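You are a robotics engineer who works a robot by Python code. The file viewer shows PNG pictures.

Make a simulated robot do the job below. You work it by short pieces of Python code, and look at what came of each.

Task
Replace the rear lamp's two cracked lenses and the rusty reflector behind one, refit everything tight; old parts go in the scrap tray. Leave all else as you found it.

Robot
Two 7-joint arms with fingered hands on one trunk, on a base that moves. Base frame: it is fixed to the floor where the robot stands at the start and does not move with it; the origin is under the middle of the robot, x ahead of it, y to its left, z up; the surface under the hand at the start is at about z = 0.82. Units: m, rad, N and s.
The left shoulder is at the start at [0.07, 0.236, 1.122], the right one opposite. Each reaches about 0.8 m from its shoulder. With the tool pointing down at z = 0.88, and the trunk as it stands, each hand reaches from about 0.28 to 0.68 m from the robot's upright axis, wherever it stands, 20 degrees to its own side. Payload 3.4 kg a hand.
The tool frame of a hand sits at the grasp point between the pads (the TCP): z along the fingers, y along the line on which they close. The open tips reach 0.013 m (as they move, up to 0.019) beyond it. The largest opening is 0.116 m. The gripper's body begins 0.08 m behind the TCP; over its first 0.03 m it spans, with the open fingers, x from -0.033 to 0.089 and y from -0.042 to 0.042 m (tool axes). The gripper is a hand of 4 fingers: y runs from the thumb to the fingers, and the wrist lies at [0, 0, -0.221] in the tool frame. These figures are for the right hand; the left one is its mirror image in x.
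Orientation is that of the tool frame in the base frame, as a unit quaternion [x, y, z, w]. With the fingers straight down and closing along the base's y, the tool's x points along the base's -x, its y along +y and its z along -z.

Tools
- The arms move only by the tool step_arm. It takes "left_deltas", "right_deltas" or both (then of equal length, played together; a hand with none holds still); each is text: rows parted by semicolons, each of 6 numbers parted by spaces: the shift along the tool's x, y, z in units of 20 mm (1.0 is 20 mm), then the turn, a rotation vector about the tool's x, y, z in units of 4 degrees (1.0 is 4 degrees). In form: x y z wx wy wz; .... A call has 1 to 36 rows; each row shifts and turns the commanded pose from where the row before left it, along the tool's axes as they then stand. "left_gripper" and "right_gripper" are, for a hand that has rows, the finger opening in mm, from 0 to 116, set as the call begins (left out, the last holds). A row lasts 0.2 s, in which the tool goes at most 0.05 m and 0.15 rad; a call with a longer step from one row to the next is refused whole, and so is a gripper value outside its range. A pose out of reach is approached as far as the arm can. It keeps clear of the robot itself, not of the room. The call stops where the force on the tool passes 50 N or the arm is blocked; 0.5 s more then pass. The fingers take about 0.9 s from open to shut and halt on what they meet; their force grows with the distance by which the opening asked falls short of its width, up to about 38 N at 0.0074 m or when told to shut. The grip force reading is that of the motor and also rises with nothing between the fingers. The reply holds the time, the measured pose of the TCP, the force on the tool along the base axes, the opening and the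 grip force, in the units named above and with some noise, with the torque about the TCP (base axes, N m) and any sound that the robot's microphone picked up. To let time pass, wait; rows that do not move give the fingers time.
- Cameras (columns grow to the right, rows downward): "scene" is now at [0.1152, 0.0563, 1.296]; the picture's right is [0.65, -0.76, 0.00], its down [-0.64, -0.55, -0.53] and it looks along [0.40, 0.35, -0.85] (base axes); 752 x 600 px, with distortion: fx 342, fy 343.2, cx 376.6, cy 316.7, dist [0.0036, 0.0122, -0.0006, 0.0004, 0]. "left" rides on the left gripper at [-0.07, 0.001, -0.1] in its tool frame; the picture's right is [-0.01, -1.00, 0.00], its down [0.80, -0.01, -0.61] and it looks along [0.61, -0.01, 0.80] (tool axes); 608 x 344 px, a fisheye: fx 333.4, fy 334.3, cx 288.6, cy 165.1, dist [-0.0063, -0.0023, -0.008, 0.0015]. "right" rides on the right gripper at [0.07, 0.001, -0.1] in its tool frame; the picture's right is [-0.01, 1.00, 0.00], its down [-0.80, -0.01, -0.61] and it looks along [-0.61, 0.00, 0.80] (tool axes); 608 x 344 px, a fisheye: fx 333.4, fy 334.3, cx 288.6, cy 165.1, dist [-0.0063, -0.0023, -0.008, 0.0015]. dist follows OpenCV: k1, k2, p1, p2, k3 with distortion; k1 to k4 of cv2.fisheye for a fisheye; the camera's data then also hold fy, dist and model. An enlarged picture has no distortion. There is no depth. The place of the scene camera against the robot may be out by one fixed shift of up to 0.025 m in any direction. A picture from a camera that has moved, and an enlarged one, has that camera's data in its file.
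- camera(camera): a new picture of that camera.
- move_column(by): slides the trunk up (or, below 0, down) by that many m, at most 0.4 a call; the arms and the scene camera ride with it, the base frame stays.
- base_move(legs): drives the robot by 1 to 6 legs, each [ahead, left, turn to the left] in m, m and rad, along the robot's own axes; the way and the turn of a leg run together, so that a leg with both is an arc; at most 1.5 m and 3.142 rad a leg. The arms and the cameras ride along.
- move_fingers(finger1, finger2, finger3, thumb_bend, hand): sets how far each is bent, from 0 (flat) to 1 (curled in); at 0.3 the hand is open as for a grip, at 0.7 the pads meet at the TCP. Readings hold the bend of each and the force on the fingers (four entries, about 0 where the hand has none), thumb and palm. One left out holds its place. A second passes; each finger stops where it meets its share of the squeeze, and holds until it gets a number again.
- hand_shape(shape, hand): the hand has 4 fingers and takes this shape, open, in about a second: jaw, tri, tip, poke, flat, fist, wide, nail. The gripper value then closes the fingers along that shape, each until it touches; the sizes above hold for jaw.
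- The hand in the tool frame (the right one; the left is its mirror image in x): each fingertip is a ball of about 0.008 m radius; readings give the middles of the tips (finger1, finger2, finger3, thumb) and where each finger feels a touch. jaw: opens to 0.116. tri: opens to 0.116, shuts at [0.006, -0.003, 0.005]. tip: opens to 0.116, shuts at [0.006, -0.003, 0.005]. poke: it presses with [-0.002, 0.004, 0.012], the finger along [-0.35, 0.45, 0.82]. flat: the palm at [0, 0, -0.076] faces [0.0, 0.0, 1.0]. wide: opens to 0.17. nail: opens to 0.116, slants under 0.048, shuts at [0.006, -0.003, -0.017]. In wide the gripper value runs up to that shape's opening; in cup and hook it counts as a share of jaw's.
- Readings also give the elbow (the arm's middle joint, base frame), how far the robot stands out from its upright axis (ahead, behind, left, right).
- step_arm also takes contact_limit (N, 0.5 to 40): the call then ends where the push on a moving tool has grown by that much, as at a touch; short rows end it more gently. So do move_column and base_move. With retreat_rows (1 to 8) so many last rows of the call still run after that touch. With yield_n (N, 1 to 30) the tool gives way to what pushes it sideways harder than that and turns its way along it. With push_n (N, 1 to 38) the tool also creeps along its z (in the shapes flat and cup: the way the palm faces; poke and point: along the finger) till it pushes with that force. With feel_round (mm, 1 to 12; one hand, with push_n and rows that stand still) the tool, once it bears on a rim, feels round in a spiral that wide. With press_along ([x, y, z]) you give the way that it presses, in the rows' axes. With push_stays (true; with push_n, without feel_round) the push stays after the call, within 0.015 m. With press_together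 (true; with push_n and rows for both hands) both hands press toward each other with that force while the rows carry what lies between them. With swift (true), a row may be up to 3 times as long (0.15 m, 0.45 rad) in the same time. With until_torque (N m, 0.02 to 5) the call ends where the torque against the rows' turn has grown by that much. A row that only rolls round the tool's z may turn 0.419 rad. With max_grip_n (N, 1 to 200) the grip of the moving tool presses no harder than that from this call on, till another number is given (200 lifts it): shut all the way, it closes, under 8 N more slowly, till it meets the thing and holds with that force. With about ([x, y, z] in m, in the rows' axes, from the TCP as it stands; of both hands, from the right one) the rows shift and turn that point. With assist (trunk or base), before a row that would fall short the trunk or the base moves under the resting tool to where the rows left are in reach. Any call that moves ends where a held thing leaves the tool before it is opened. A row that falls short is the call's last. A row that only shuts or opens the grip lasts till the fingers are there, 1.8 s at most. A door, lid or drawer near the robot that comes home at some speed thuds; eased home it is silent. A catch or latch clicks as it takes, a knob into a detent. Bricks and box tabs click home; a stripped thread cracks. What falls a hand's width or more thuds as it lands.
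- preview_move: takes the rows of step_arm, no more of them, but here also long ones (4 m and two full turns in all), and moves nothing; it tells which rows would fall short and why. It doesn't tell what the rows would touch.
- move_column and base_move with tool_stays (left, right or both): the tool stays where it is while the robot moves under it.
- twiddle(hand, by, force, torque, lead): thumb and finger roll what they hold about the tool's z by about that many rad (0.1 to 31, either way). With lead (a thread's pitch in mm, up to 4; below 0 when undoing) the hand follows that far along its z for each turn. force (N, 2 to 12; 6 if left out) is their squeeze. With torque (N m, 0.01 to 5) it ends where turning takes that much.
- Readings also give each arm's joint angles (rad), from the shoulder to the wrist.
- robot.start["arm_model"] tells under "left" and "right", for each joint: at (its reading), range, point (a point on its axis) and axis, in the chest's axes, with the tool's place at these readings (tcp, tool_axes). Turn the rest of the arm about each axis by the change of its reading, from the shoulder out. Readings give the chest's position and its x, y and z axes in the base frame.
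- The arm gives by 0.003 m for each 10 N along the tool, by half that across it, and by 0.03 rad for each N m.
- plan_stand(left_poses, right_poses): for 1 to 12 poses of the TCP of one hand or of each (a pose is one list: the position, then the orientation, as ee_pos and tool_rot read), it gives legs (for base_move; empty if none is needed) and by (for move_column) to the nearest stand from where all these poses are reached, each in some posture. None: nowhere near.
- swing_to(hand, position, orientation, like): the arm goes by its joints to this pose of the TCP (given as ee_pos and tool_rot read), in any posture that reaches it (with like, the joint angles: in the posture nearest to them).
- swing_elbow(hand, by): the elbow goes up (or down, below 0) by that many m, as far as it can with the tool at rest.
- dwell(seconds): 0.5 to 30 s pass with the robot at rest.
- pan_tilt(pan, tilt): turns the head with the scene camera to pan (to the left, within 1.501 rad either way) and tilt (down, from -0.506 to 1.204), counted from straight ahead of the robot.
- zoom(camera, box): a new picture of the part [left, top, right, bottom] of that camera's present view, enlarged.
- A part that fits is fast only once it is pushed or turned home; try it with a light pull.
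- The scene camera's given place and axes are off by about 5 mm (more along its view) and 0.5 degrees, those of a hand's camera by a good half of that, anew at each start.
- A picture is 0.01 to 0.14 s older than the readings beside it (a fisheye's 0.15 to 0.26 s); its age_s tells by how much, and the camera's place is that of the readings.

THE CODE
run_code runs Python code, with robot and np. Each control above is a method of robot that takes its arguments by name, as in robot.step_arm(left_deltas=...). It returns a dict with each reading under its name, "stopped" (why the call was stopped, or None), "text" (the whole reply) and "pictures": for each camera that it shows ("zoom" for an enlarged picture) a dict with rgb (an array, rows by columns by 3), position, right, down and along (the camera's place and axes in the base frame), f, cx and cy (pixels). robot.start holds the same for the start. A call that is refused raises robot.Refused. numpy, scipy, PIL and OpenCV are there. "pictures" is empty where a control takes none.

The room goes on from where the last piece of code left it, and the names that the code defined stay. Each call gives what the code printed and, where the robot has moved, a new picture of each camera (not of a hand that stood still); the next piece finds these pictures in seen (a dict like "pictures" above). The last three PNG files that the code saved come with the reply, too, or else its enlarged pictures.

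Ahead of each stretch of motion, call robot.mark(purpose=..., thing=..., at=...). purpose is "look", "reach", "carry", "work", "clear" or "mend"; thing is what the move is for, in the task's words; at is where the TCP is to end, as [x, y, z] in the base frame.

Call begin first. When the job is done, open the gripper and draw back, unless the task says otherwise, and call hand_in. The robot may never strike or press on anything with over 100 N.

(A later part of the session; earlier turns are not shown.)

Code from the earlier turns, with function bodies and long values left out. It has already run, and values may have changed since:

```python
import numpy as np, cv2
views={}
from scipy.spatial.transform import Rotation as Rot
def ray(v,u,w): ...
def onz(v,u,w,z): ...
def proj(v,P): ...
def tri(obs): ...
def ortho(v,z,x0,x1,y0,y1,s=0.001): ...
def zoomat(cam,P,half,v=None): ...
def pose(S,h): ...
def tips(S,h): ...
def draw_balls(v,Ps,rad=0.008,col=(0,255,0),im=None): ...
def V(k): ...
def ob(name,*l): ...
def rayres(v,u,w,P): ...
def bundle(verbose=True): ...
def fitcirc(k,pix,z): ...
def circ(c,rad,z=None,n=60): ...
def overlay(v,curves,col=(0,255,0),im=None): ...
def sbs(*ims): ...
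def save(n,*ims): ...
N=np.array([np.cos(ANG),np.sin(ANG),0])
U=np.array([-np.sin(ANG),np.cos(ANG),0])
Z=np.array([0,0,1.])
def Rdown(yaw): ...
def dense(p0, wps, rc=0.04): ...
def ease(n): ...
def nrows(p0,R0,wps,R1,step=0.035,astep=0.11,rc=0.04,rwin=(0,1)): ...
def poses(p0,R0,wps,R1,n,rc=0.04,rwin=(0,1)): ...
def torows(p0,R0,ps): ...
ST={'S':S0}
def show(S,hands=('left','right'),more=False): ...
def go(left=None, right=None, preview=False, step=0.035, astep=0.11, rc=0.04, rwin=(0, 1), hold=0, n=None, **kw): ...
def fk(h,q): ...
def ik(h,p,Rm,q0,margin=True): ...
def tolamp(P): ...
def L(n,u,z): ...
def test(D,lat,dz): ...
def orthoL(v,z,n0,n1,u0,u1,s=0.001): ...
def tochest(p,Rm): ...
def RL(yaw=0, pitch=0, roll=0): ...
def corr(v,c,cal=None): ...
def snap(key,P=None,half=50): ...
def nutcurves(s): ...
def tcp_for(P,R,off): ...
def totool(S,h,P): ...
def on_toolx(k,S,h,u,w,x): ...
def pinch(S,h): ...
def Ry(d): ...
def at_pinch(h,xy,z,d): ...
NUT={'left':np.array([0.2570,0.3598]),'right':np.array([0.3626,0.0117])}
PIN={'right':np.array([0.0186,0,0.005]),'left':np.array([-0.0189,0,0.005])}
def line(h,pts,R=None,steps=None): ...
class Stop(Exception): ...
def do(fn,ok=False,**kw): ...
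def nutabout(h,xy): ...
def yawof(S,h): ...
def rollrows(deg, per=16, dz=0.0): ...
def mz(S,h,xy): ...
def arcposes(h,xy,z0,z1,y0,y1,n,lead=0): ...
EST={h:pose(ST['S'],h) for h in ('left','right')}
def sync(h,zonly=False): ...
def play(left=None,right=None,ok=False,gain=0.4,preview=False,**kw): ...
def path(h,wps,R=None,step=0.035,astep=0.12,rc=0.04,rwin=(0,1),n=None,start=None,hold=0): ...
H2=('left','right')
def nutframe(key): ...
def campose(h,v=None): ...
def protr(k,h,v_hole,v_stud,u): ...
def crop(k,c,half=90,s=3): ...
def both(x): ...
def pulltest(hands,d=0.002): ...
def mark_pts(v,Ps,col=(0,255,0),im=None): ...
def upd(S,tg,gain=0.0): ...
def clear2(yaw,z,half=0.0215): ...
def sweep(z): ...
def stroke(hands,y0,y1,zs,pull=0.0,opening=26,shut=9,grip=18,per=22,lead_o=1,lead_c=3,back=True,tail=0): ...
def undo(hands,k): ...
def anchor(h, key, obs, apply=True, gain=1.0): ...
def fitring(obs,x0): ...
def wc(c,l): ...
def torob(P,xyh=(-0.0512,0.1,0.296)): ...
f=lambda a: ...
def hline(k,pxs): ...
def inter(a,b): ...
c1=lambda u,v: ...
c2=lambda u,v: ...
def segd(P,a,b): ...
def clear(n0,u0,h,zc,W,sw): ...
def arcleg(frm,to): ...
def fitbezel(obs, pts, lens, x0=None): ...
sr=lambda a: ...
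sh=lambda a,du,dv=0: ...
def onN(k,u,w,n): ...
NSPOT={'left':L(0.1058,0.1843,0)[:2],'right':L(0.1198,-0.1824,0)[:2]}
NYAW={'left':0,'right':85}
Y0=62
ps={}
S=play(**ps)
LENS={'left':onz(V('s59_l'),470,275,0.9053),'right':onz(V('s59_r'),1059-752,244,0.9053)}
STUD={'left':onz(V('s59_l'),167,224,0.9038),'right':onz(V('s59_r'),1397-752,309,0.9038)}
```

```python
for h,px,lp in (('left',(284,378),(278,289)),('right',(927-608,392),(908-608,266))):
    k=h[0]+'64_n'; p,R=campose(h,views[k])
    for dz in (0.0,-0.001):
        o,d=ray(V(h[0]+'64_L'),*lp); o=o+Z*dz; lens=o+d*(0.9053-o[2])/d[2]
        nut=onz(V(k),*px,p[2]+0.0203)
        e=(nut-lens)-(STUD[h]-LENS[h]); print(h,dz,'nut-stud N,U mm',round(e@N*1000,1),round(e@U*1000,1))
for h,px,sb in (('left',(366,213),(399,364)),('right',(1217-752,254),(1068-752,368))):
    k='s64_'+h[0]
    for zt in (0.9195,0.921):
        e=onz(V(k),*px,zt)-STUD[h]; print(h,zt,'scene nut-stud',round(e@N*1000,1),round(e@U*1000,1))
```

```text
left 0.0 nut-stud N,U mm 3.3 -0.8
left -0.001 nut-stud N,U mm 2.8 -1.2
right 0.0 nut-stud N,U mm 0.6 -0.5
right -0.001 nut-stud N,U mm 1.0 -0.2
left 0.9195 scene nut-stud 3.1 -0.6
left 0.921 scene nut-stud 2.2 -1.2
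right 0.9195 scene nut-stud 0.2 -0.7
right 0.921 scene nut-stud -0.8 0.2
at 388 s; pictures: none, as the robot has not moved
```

```python
cor={'left':-0.0026*N+0.001*U,'right':-0.0004*N+0.0004*U}
ps={h:[(EST[h][0]+cor[h]*f-Z*d,EST[h][1]) for f,d in ((0.6,0.002),(1,0.0045),(1,0.0055),(1,0.0055))] for h in H2}
S=play(**ps,gain=0); show(S)
for h in H2:
    k=h[0]+'65_n'; snap(k,np.r_[NUT[h],0.908],75); snap(h[0]+'65_L',LENS[h],45); snap('s65_'+h[0],np.r_[NUT[h],0.905],35)
    p,R=campose(h,views[k]); print(h,'pinch',tolamp(pinch(S,h)),'cam',tolamp(p+R.apply(PIN[h])))
save('a.png',*[mark_pts(V(h[0]+'65_L'),[LENS[h]]) for h in H2])
save('b.png',*[overlay(V('s65_'+h[0]),[circ(STUD[h],0.003,z=0.8895),circ(STUD[h],0.004,z=0.9145),circ(STUD[h],0.013,z=0.914),circ(STUD[h],0.013,z=0.905)]) for h in H2])
save('c.png',*[views[h[0]+'65_n']['rgb'] for h in H2])
```

```text
t 389.6 stopped: None
left p [0.2356 0.3646 0.8956] yaw 78.6 z [ 0.002 -0.   ] F [-0.3, -1.5, 2.0] M [0.0, -0.04, 0.01] w 0.0163 g 7.1 ff [6.8, 0.0, 0.0, 0.0, 7.8, 0.0]
right p [0.3818 0.007  0.8947] yaw 78.9 z [-0.002  0.004] F [-0.4, 0.0, 0.0] M [-0.02, -0.01, -0.01] w 0.0173 g 7.0 ff [6.4, 0.0, 0.0, 0.1, 6.3, 0.0]
  * left_touch [[-0.0177, 0.0117, -0.0169], None, None, [-0.0191, -0.0128, -0.0165]]
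  * right_touch [[0.0191, 0.0124, -0.017], None, None, [0.018, -0.0122, -0.0168]]
  * left joints allow a turn about the tool's z of [5.236, -0.524]
  * right joints allow a turn about the tool's z of [2.967, -2.967]
  * stops so far 2, the hardest at 65 N
left pinch [-0.0009  0.184   0.9121] cam [0.0004 0.183  0.9128]
right pinch [ 0.0019 -0.182   0.9117] cam [ 0.0004 -0.1821  0.9113]
at 390 s; pictures: scene, right, left, a.png, b.png, c.png
```

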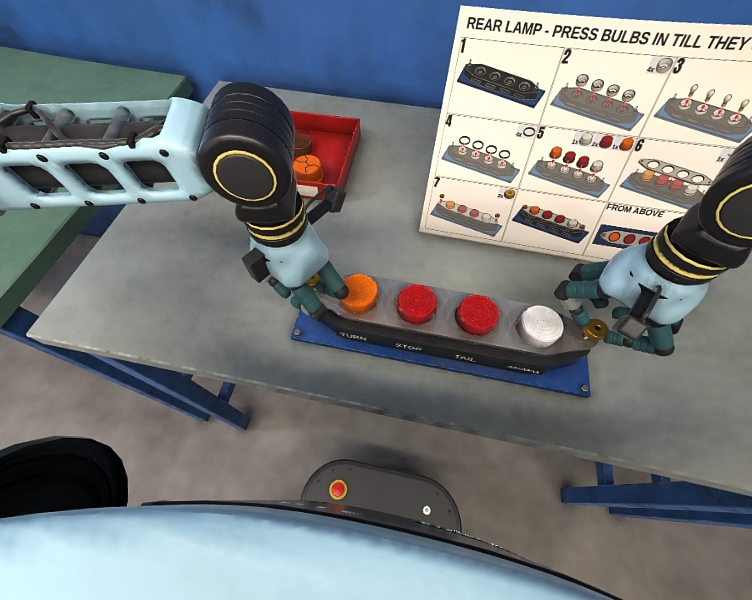

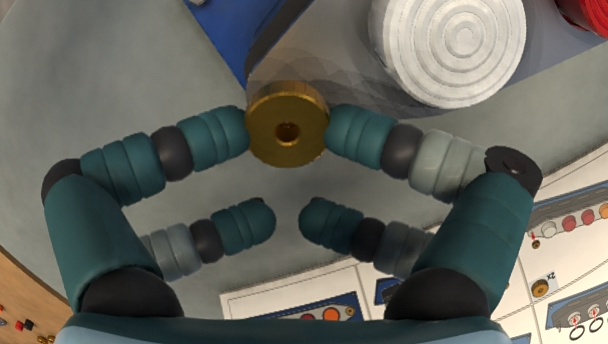

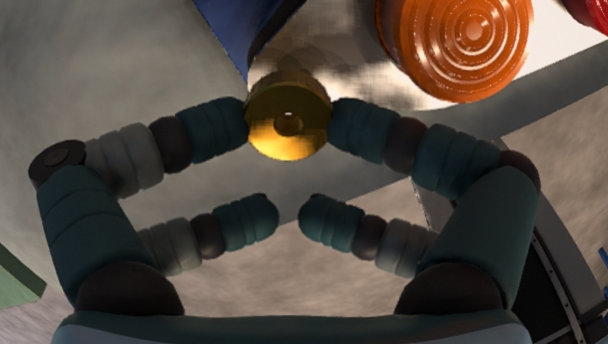

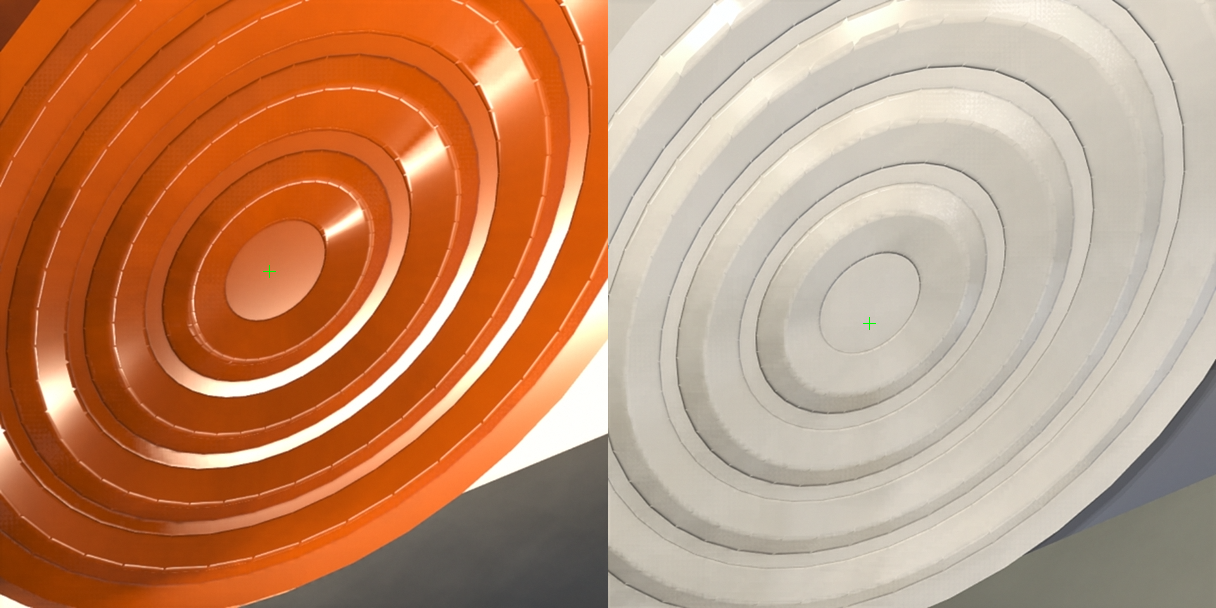

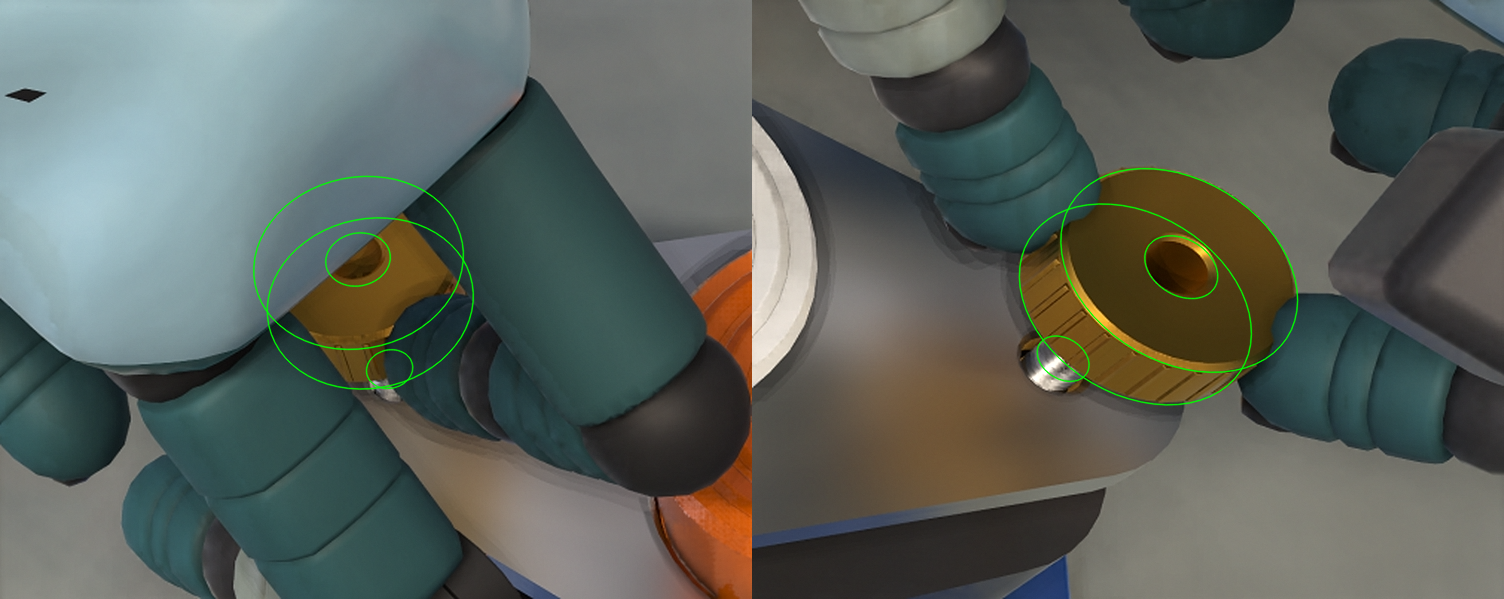

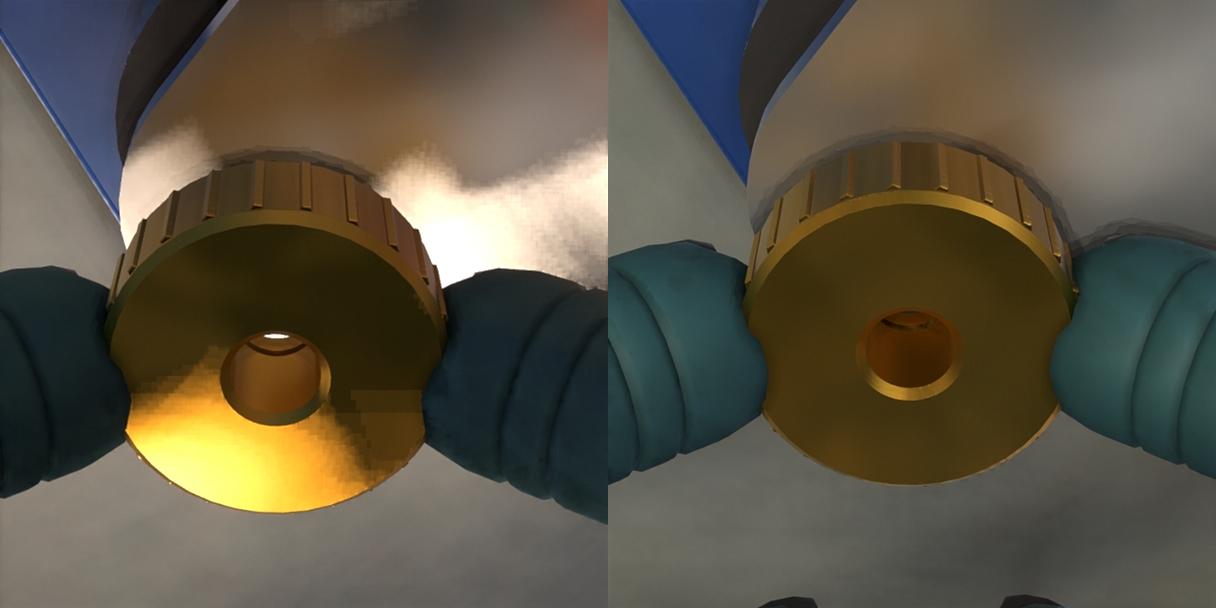

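```python
for h,px,lp in (('left',(275,378),(276,271)),('right',(909-608,355),(870-608,303))):
    k=h[0]+'65_n'; p,R=campose(h,views[k])
    for dz in (0.0,-0.001):
        o,d=ray(V(h[0]+'65_L'),*lp); o=o+Z*dz; lens=o+d*(0.9053-o[2])/d[2]
        nut=onz(V(k),*px,p[2]+0.0203)
        e=(nut-lens)-(STUD[h]-LENS[h]); print(h,dz,'nut-stud N,U mm',round(e@N*1000,1),round(e@U*1000,1),p[2]+0.0203)
for h,px in (('left',(353,254)),('right',(1183-752,267))):
    k='s65_'+h[0]
    for zt in (0.914,0.9155):
        e=onz(V(k),*px,zt)-STUD[h]; print(h,zt,'scene nut-stud',round(e@N*1000,1),round(e@U*1000,1))
save('a.png',views['l18']['rgb'],views['r18']['rgb'])
```

```text
left 0.0 nut-stud N,U mm 0.7 0.9 0.916079284116438
left -0.001 nut-stud N,U mm 0.2 0.4 0.916079284116438
right 0.0 nut-stud N,U mm 0.8 -0.3 0.9146694981920149
right -0.001 nut-stud N,U mm 1.3 0.1 0.9146694981920149
left 0.914 scene nut-stud 0.9 0.9
left 0.9155 scene nut-stud -0.0 0.4
right 0.914 scene nut-stud 0.3 -0.6
right 0.9155 scene nut-stud -0.6 0.4
at 390 s; pictures: a.png
```

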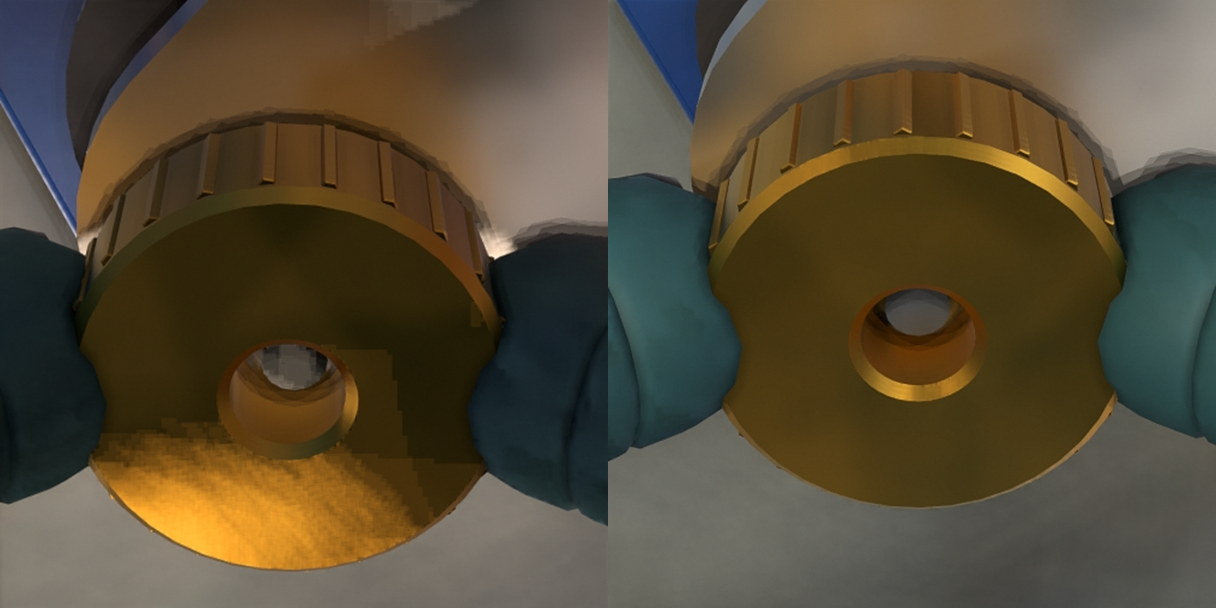

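```python
cor={'left':-0.0003*N-0.0008*U,'right':-0.0004*N+0.0001*U}
robot.mark(purpose='work',thing='both thumb nuts onto their studs',at=at_pinch('right',NUT['right'],0.901,Y0).round(4).tolist())
ps={h:[(EST[h][0]+cor[h],EST[h][1])]*8 for h in H2}
S=play(**ps,push_n=2.5,gain=0); show(S)
for h in H2:
    k=h[0]+'66_n'; snap(k,np.r_[NUT[h],0.902],60); snap('s66_'+h[0],np.r_[NUT[h],0.90],35)
    p,R=campose(h,views[k]); print(h,'pinch',tolamp(pinch(S,h)),'cam',tolamp(p+R.apply(PIN[h])))
save('b.png',*[views['s66_'+h[0]]['rgb'] for h in H2])
save('c.png',*[views[h[0]+'66_n']['rgb'] for h in H2])
```

```text
t 391.7 stopped: None
left p [0.2361 0.363  0.8915] yaw 78.7 z [-0.    -0.002] F [-0.3, -1.4, -0.1] M [0.01, -0.02, 0.0] w 0.0163 g 6.7 ff [6.8, 0.0, 0.0, 0.0, 7.5, 0.1]
right p [0.3811 0.0071 0.8872] yaw 78.9 z [-0.002  0.004] F [-0.6, -0.1, -0.3] M [0.04, -0.02, -0.03] w 0.0169 g 7.0 ff [6.4, 0.1, 0.0, 0.0, 6.3, 0.1]
  * left_mean force [0.11, -0.39, -0.32]
  * left_touch [[-0.0181, 0.0116, -0.0163], None, None, [-0.0194, -0.0121, -0.0169]]
  * right_mean force [-0.1, 0.01, -0.56]
  * right_touch [[0.0193, 0.0123, -0.0169], None, None, [0.0186, -0.0119, -0.0176]]
  * left joints allow a turn about the tool's z of [5.236, -0.524]
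  * right joints allow a turn about the tool's z of [2.967, -2.967]
  * stops so far 2, the hardest at 65 N
left pinch [-0.0009  0.1824  0.908 ] cam [-0.002   0.1822  0.9083]
right pinch [ 0.001  -0.1825  0.9049] cam [ 0.0017 -0.1815  0.9057]
at 392 s; pictures: scene, right, left, b.png, c.png
```

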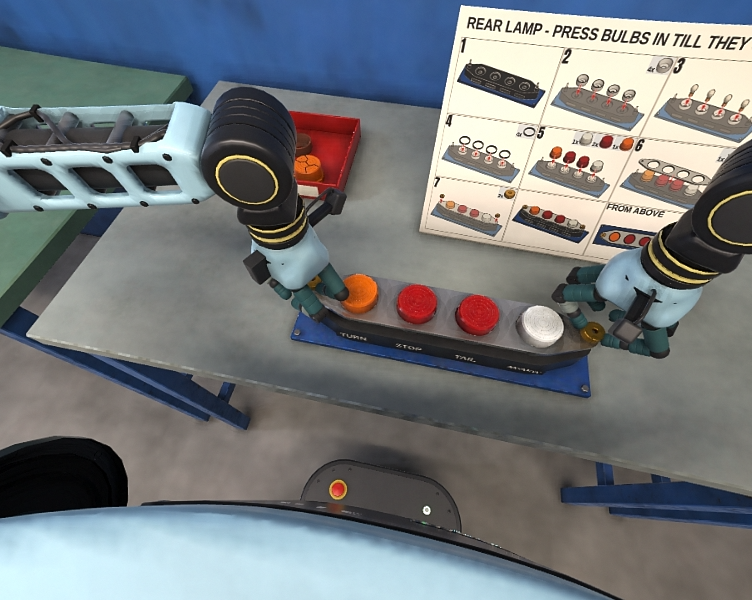

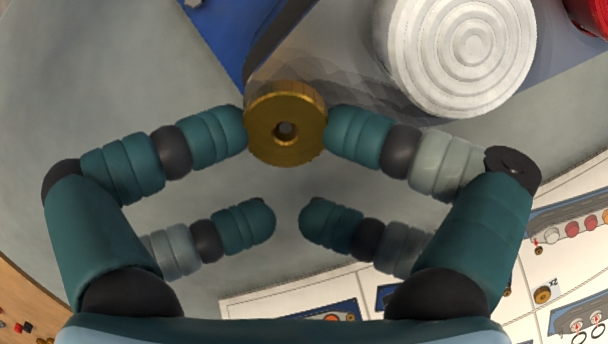

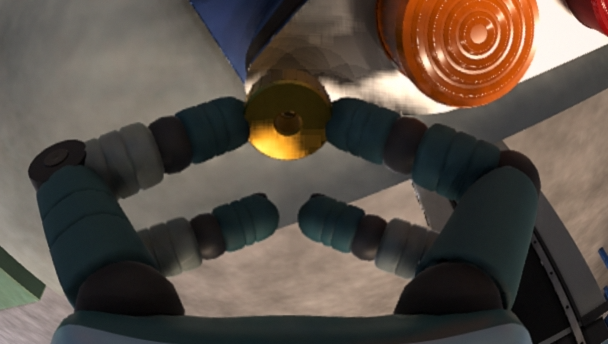

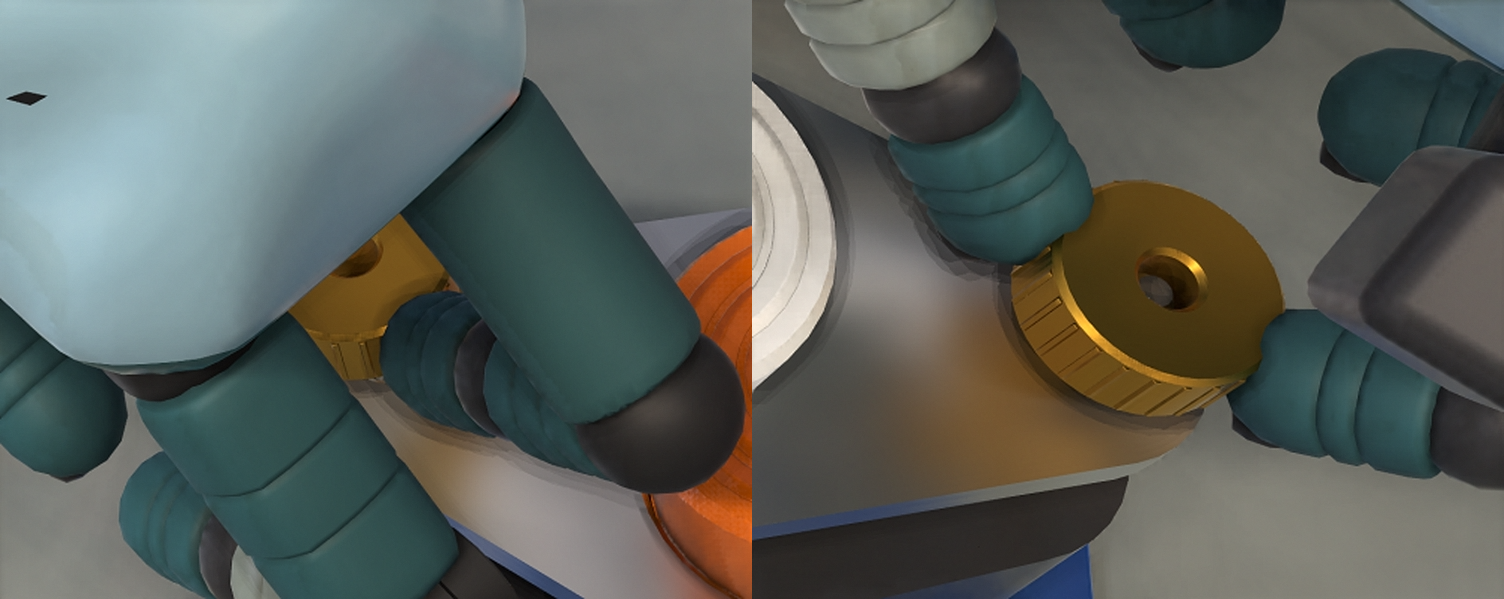

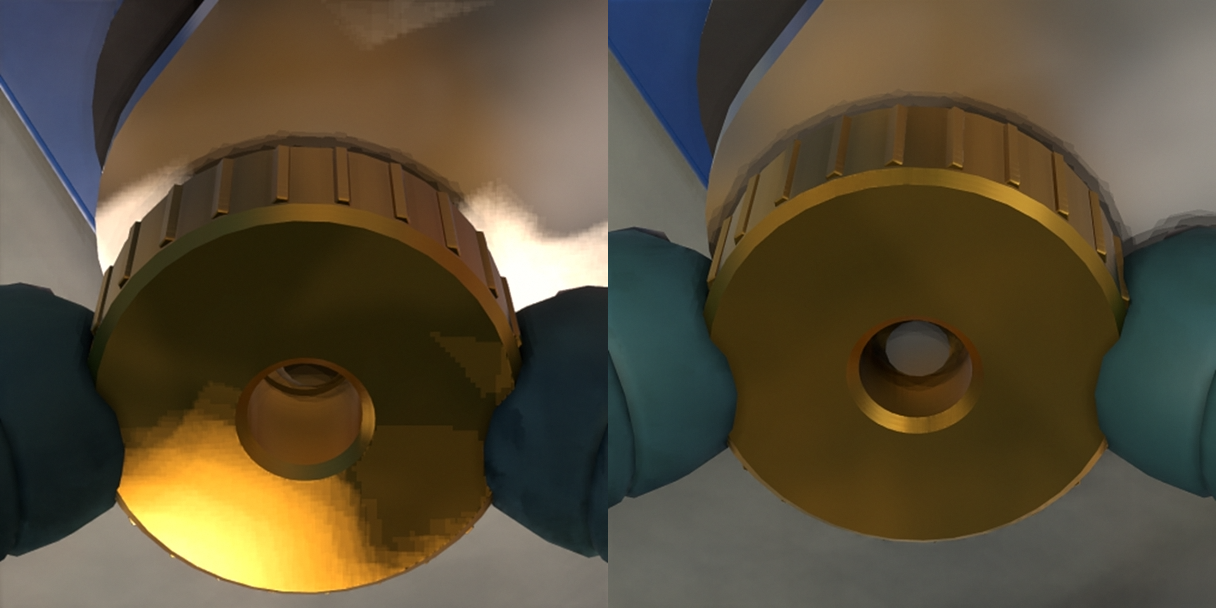

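```python
S=play(**{h:[EST[h]]*8 for h in H2},push_n=3,gain=0); show(S)
for h in H2:
    k=h[0]+'67_n'; snap(k,np.r_[NUT[h],0.902],60); snap('s67_'+h[0],np.r_[NUT[h],0.90],35)
    p,R=campose(h,views[k]); print(h,'pinch',tolamp(pinch(S,h)),'cam',tolamp(p+R.apply(PIN[h])),'EST',tolamp(EST[h][0]+EST[h][1].apply(PIN[h])))
save('b.png',*[views['s67_'+h[0]]['rgb'] for h in H2])
save('c.png',*[views[h[0]+'67_n']['rgb'] for h in H2])
```

```text
t 393.7 stopped: None
left p [0.2358 0.3636 0.8849] yaw 78.6 z [0. 0.] F [0.6, -2.2, 1.5] M [-0.02, -0.01, -0.02] w 0.0162 g 7.5 ff [6.6, 0.0, 0.0, 0.0, 8.1, 0.0]
right p [0.3813 0.0082 0.883 ] yaw 78.9 z [-0.001  0.006] F [0.6, -1.0, 3.0] M [0.01, 0.05, -0.01] w 0.0182 g 7.1 ff [8.3, 0.0, 0.0, 0.1, 8.5, 0.0]
  * left_mean force [0.14, -0.5, -0.42]
  * left_touch [[-0.0179, 0.0117, -0.0163], None, None, [-0.0193, -0.0115, -0.0173]]
  * right_mean force [0.38, -0.23, 0.74]
  * right_touch [[0.0194, 0.0124, -0.0178], None, None, [0.0175, -0.0115, -0.0184]]
  * left joints allow a turn about the tool's z of [5.411, -0.524]
  * right joints allow a turn about the tool's z of [2.967, -2.967]
  * stops so far 2, the hardest at 65 N
left pinch [-0.001   0.183   0.9014] cam [-0.0012  0.1822  0.9024] EST [-0.0016  0.1827  0.9015]
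right pinch [ 0.0013 -0.182   0.9006] cam [ 0.0014 -0.1814  0.9016] EST [ 0.0001 -0.1819  0.8991]
at 394 s; pictures: scene, right, left, b.png, c.png
```

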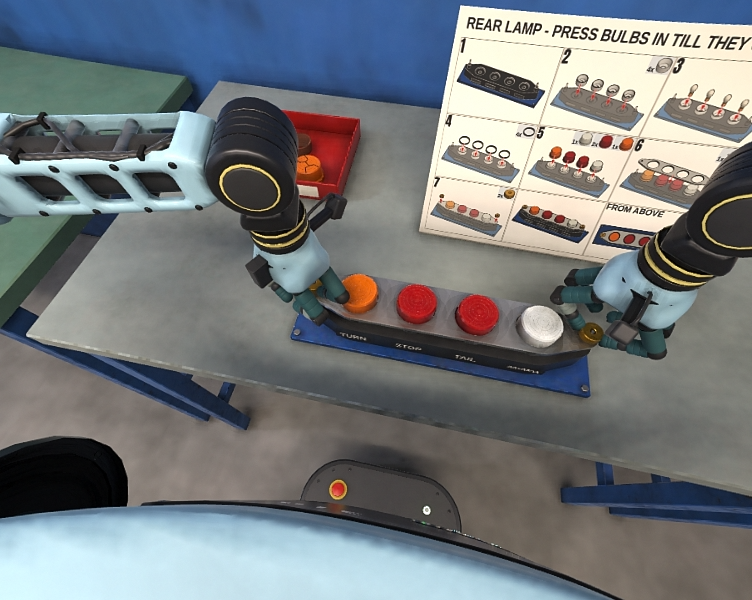

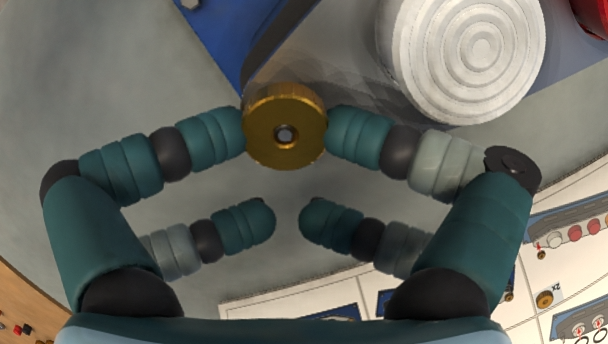

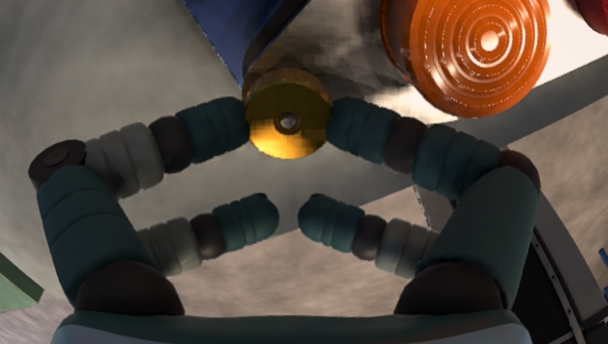

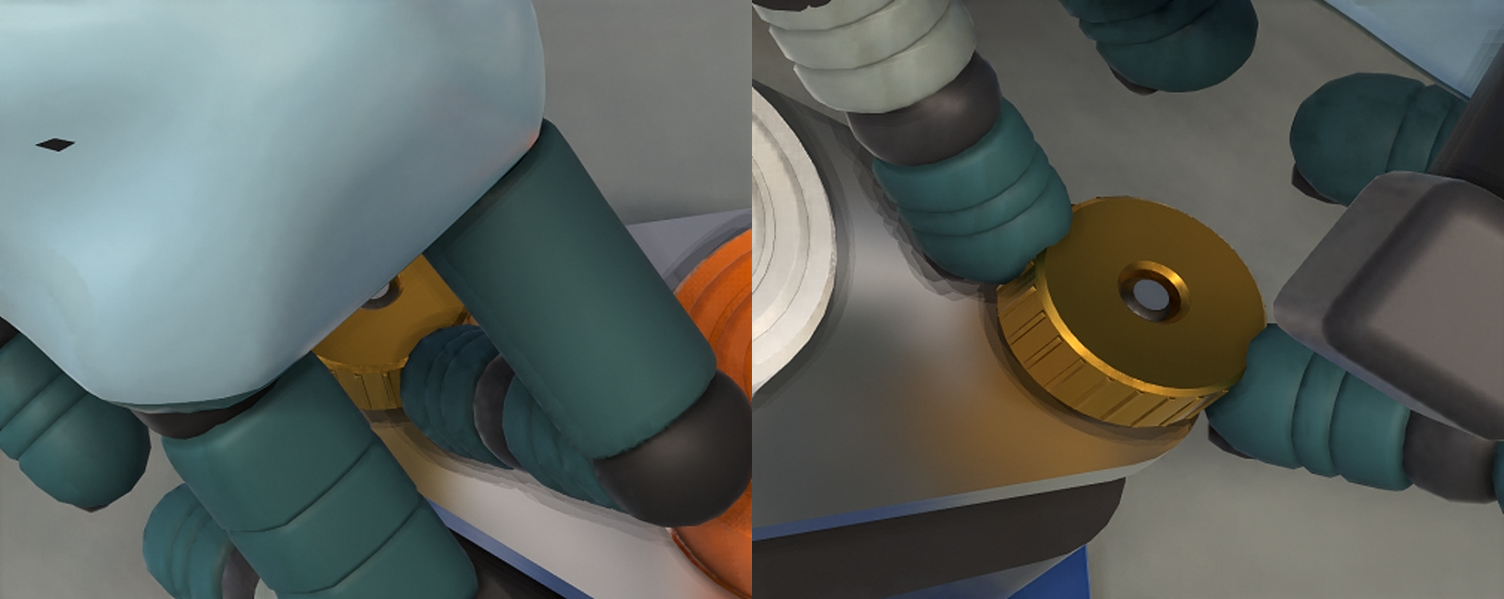

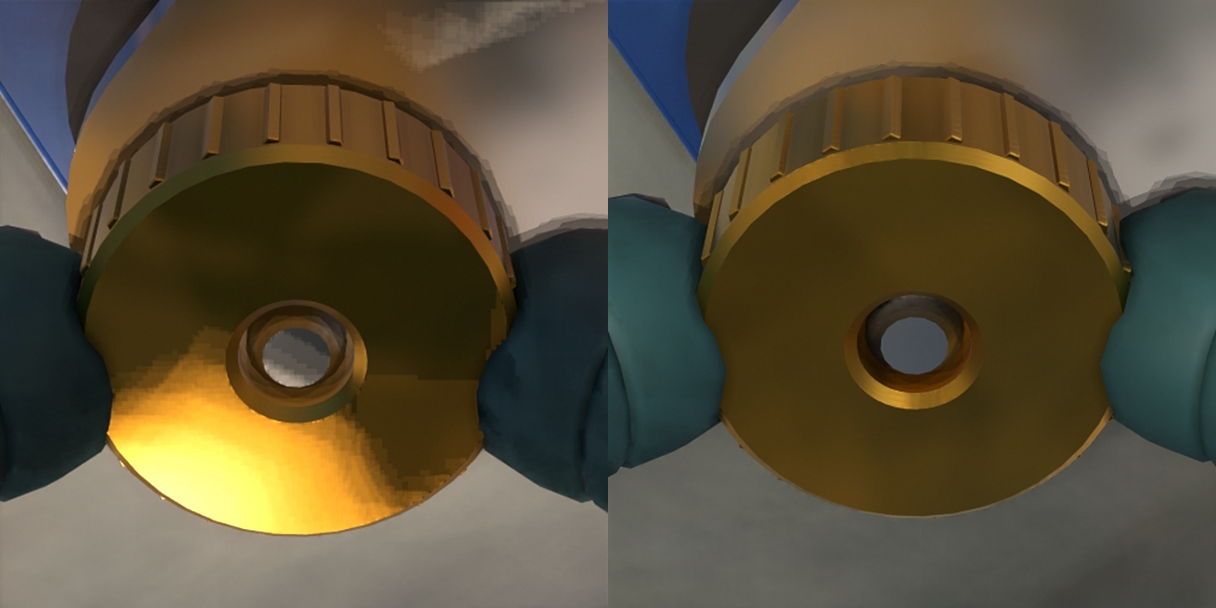

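```python
for h,px in (('left',(296,360)),('right',(913-608,350))):
    k=h[0]+'67_n'; p,R=campose(h,views[k]); t=R.inv().apply(onz(V(k),*px,p[2]+0.0205)-p)
    F=np.array(ST['S'][h+'_contact_force'])
    w=EST[h][0]+EST[h][1].apply(t); d=np.r_[NUT[h]-w[:2],0]
    print(h,'nut in tool',t,'EST corr mm',d[:2]*1000)
    EST[h]=(EST[h][0]+d,EST[h][1])
def about_stud(h,ang,dz,n,start=None):
    p,R=EST[h] if start is None else start; c=np.r_[NUT[h],0]; out=[]
    for t in ease(n):
        Q=Rot.from_rotvec([0,0,np.radians(ang*t)]); out.append((c+Q.apply(p-c)+Z*dz*t,Q*R))
    return out
robot.mark(purpose='work',thing='screw both thumb nuts down',at=at_pinch('right',NUT['right'],0.897,-62).round(4).tolist())
ps={}
for h,pre in (('left',0.0007),('right',0.0)):
    st=(EST[h][0]-Z*pre,EST[h][1]); ps[h]=[st]+about_stud(h,-124,-0.0004,10,st)
S=play(**ps,left_gripper=9,right_gripper=9,max_grip_n=14,swift=True,gain=0); show(S)
TURN={h:-124 for h in H2}; YW={h:-62 for h in H2}; ZH={h:(EST[h][0]+EST[h][1].apply(PIN[h]))[2] for h in H2}
for h in H2: print(h,'pinch',tolamp(pinch(S,h)),'mz',mz(S,h,NUT[h]),ZH[h])
save('c.png',*nutframe('68_n'))
```

```text
left nut in tool [-0.0205  0.0016 -0.0204] EST corr mm [ 1.0238 -0.9747]
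right nut in tool [ 0.0184 -0.0004 -0.0206] EST corr mm [0.4633 0.9722]
t 396.5 stopped: None
left p [0.2702 0.3753 0.8838] yaw -44.8 z [0.002 0.001] F [4.2, -4.1, 0.8] M [0.03, 0.05, 0.16] w 0.0147 g 14.4 ff [16.3, 0.1, 0.0, 0.1, 10.3, 0.0]
right p [ 0.35   -0.0024  0.8832] yaw -45.0 z [0.008 0.001] F [-7.2, 2.3, 1.1] M [0.01, -0.11, 0.14] w 0.0155 g 14.0 ff [12.1, 0.0, 0.0, 0.0, 18.5, 0.0]
  * left_touch [[-0.0187, 0.0129, -0.0176], None, None, [-0.0189, -0.0117, -0.0178]]
  * right_touch [[0.0185, 0.0112, -0.0174], None, None, [0.0174, -0.0129, -0.0177]]
  * left joints allow a turn about the tool's z of [3.142, -2.793]
  * right joints allow a turn about the tool's z of [0.698, -5.061]
  * stops so far 2, the hardest at 65 N
left pinch [0.0018 0.1838 0.9013] mz 0.041 0.9003652049703383
right pinch [ 0.001  -0.1816  0.9014] mz 0.01 0.8987043216353164
at 397 s; pictures: scene, right, left, c.png
```

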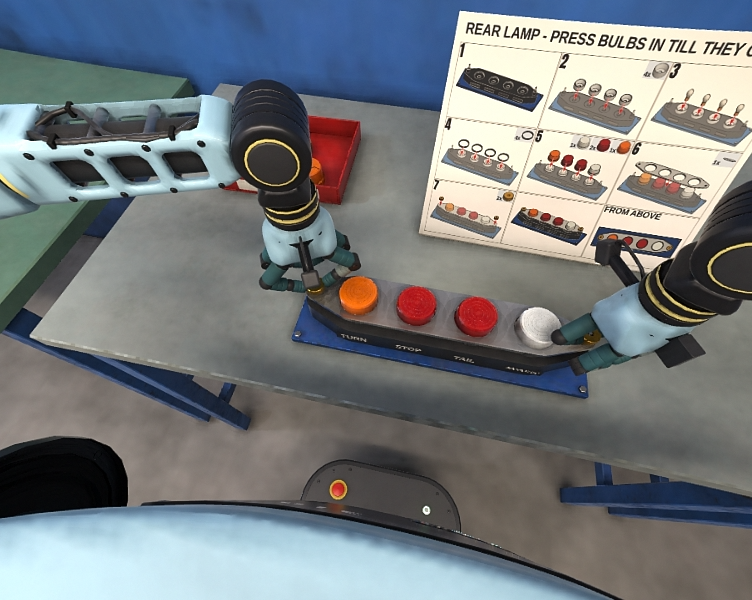

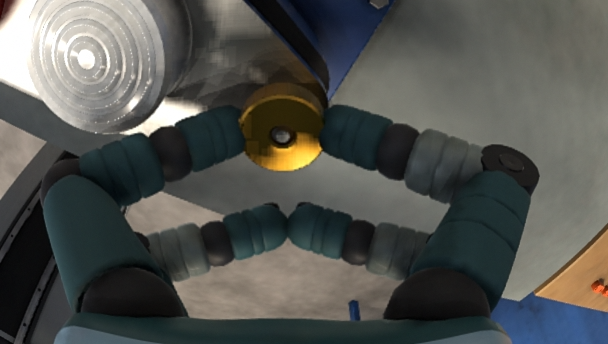

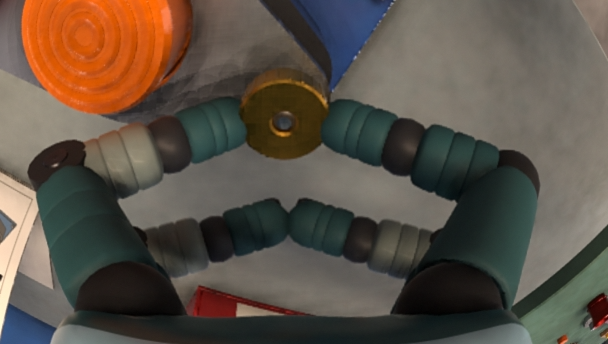

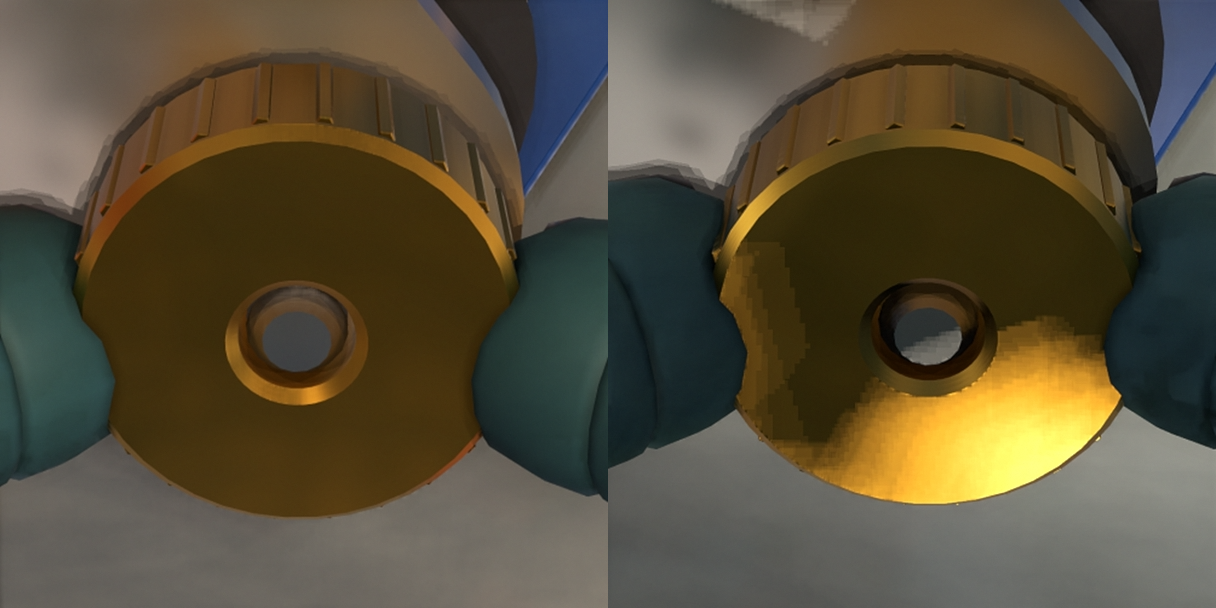

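```python
S=ST['S']
NUT['left']=L(0.0008,0.183,0)[:2]; NUT['right']=L(0.001,-0.1818,0)[:2]
for h in H2:
    F=np.array(S[h+'_contact_force']); pm,Rm=pose(S,h); pc,_=campose(h)
    a=(pm+pc)/2-F*np.array([0.00015,0.00015,0.0003])
    b=at_pinch(h,NUT[h],0.9,-62)-F*0.00028
    print(h,'EST',EST[h][0],'by reading',a,'by force',b[:2])
    EST[h]=(np.r_[(a[:2]+b[:2])/2,(a[2]+EST[h][0][2])/2],EST[h][1]); ZH[h]=(EST[h][0]+EST[h][1].apply(PIN[h]))[2]
def doup(hands,k,lim=0.09):
    for i in range(k):
        zs={h:max(0.9003+TURN[h]/360*0.001,0.8980) for h in hands}; sw={h:min(sweep(zs[h]-0.0004),64) for h in hands}
        S=stroke(hands,sw,{h:-sw[h] for h in hands},zs)
        if any(mz(S,h,NUT[h])>lim for h in hands): print('torque up'); break
doup(H2,3)
save('c.png',*nutframe('69_n'))
```

```text
left EST [0.2704 0.3754 0.8834] by reading [0.2691 0.3758 0.8848] by force [0.2688 0.3751]
right EST [ 0.3498 -0.0016  0.8817] by reading [ 0.3514 -0.0031  0.8827] by force [ 0.3514 -0.0024]
403.8 left turn -252 pinch [0.2566 0.3615 0.899 ] F [ 3.4 -6.8  0.7] mz 0.042 ff 21.0 12.7 sep 0.0341
403.8 right turn -252 pinch [0.3622 0.0119 0.9009] F [-0.6  1.8 -0.7] mz 0.038 ff 17.0 18.4 sep 0.0332
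411.3 left turn -380 pinch [0.2573 0.3598 0.8998] F [-2.9 -4.8 -0.7] mz 0.01 ff 17.8 16.9 sep 0.0332
411.3 right turn -380 pinch [0.3619 0.0117 0.8994] F [2.1 1.  0.5] mz 0.002 ff 18.3 17.7 sep 0.0351
418.7 left turn -508 pinch [0.2552 0.3592 0.8992] F [ 1.1 -1.8  0.3] mz 0.014 ff 14.7 13.4 sep 0.0304
418.7 right turn -508 pinch [0.3632 0.0117 0.9005] F [ 1.5 -1.4 -0.5] mz 0.018 ff 15.3 12.8 sep 0.0321
at 419 s; pictures: scene, left, c.png
```

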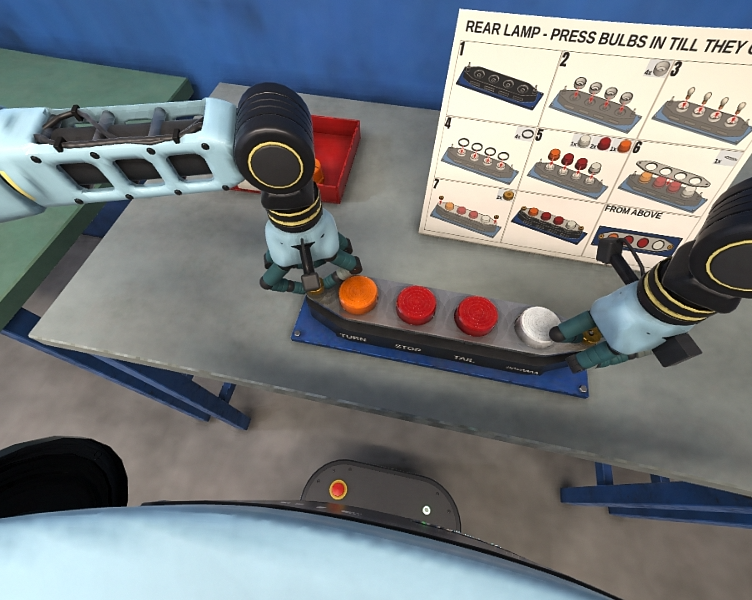

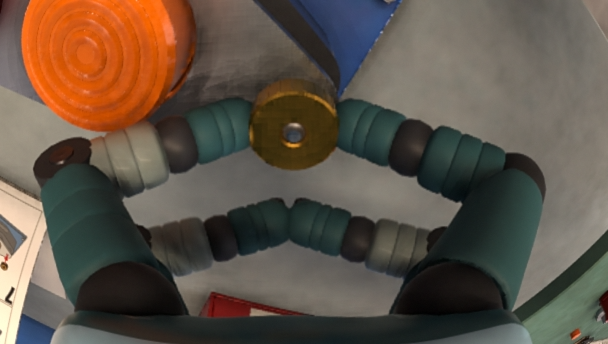

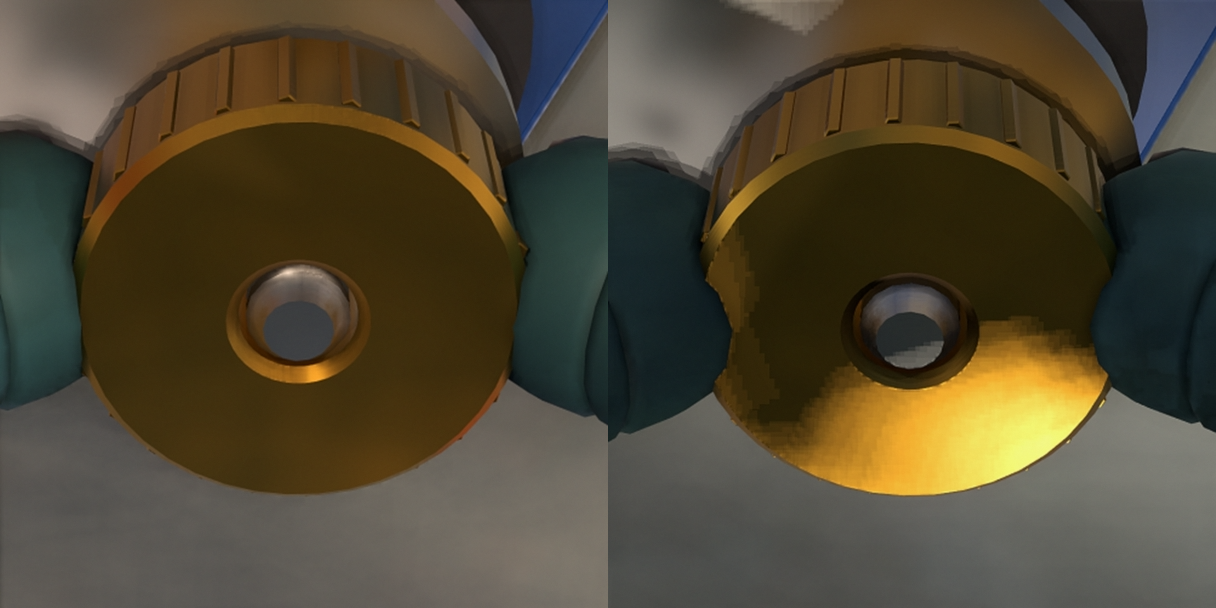

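```python
doup(H2,5)
save('c.png',*nutframe('70_n'))
save('b.png',views['l11']['rgb'],views['r11']['rgb'])
```

```text
424.9 left turn -636 pinch [0.2571 0.36   0.8981] F [-2.8 -2.8  1.6] mz -0.006 ff 12.3 13.6 sep 0.0300
424.9 right turn -636 pinch [0.362  0.0124 0.8986] F [1.  1.3 1.3] mz 0.034 ff 9.3 8.8 sep 0.0311
433.1 left turn -762 pinch [0.2606 0.3645 0.8984] F [15.8 10.3  4.1] mz 0.032 ff 12.8 6.3 sep 0.0267
433.1 right turn -762 pinch [0.365  0.0133 0.8973] F [-8.2  1.9  3.6] mz 0.039 ff 8.5 20.0 sep 0.0267
t 437.5 stopped: stopped in row 9 (left hand): the force on the tool passed its limit at 51 N (the readings are from after the stop); the commanded pose is now the measured one
left p [0.2225 0.3652 0.8787] yaw 74.6 z [-0.003 -0.004] F [-10.1, 0.2, 3.1] M [-0.01, 0.25, -0.28] w 0.0247 g 0.1 ff [0.0, 0.0, 0.1, 0.1, 5.3, 0.0]
  tips [[-0.0194, 0.0207, -0.0166], [0.0193, 0.0218, -0.018], [0.0188, -0.0204, -0.0177], [-0.0186, -0.02, -0.017]] q [1.405, 1.004, -1.484, 2.323, 1.475, -1.592, 2.313] elbow [0.0389, 0.6103, 1.0952]
right p [0.395  0.0033 0.8798] yaw 74.1 z [0.008 0.001] F [-0.7, -0.7, -0.4] M [-0.02, 0.0, -0.02] w 0.0255 g 0.0 ff [0.1, 0.1, 0.0, 0.1, 0.0, 0.0]
  tips [[0.0187, 0.0179, -0.0191], [-0.0184, 0.0205, -0.0181], [-0.0192, -0.021, -0.0175], [0.0195, -0.0214, -0.016]] q [1.251, 1.127, -1.288, 2.147, 1.445, -1.635, 0.009] elbow [0.2859, -0.2832, 1.086]
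  * left_touch [None, None, None, [-0.023, -0.0183, -0.008]]
  * left joints allow a turn about the tool's z of [5.236, -0.698]
  * right joints allow a turn about the tool's z of [2.967, -2.967]
  * stops so far 3, the hardest at 65 N
  * stopped in row 9 (left hand) the force on the tool passed its limit at 51 N (the readings are from after the stop); the commanded pose is now the measured one
Traceback (most recent call last):
  File "code155", line 1, in <module>
    doup(H2,5)
    ~~~~^^^^^^
  File "code154", line 12, in doup
    S=stroke(hands,sw,{h:-sw[h] for h in hands},zs)
  File "code57", line 27, in stroke
    S=play(**ps,**{h+'_gripper':opening for h in hands},swift=True,gain=0.0)
  File "code49", line 22, in play
    if not ok: show(S,more=True); raise Stop(S['stopped'])
                                  ^^^^^^^^^^^^^^^^^^^^^^^^
Stop: stopped in row 9 (left hand): the force on the tool passed its limit at 51 N (the readings are from after the stop); the commanded pose is now the measured one
at 438 s; hardest force stop 51 N; pictures: scene, right, left
```

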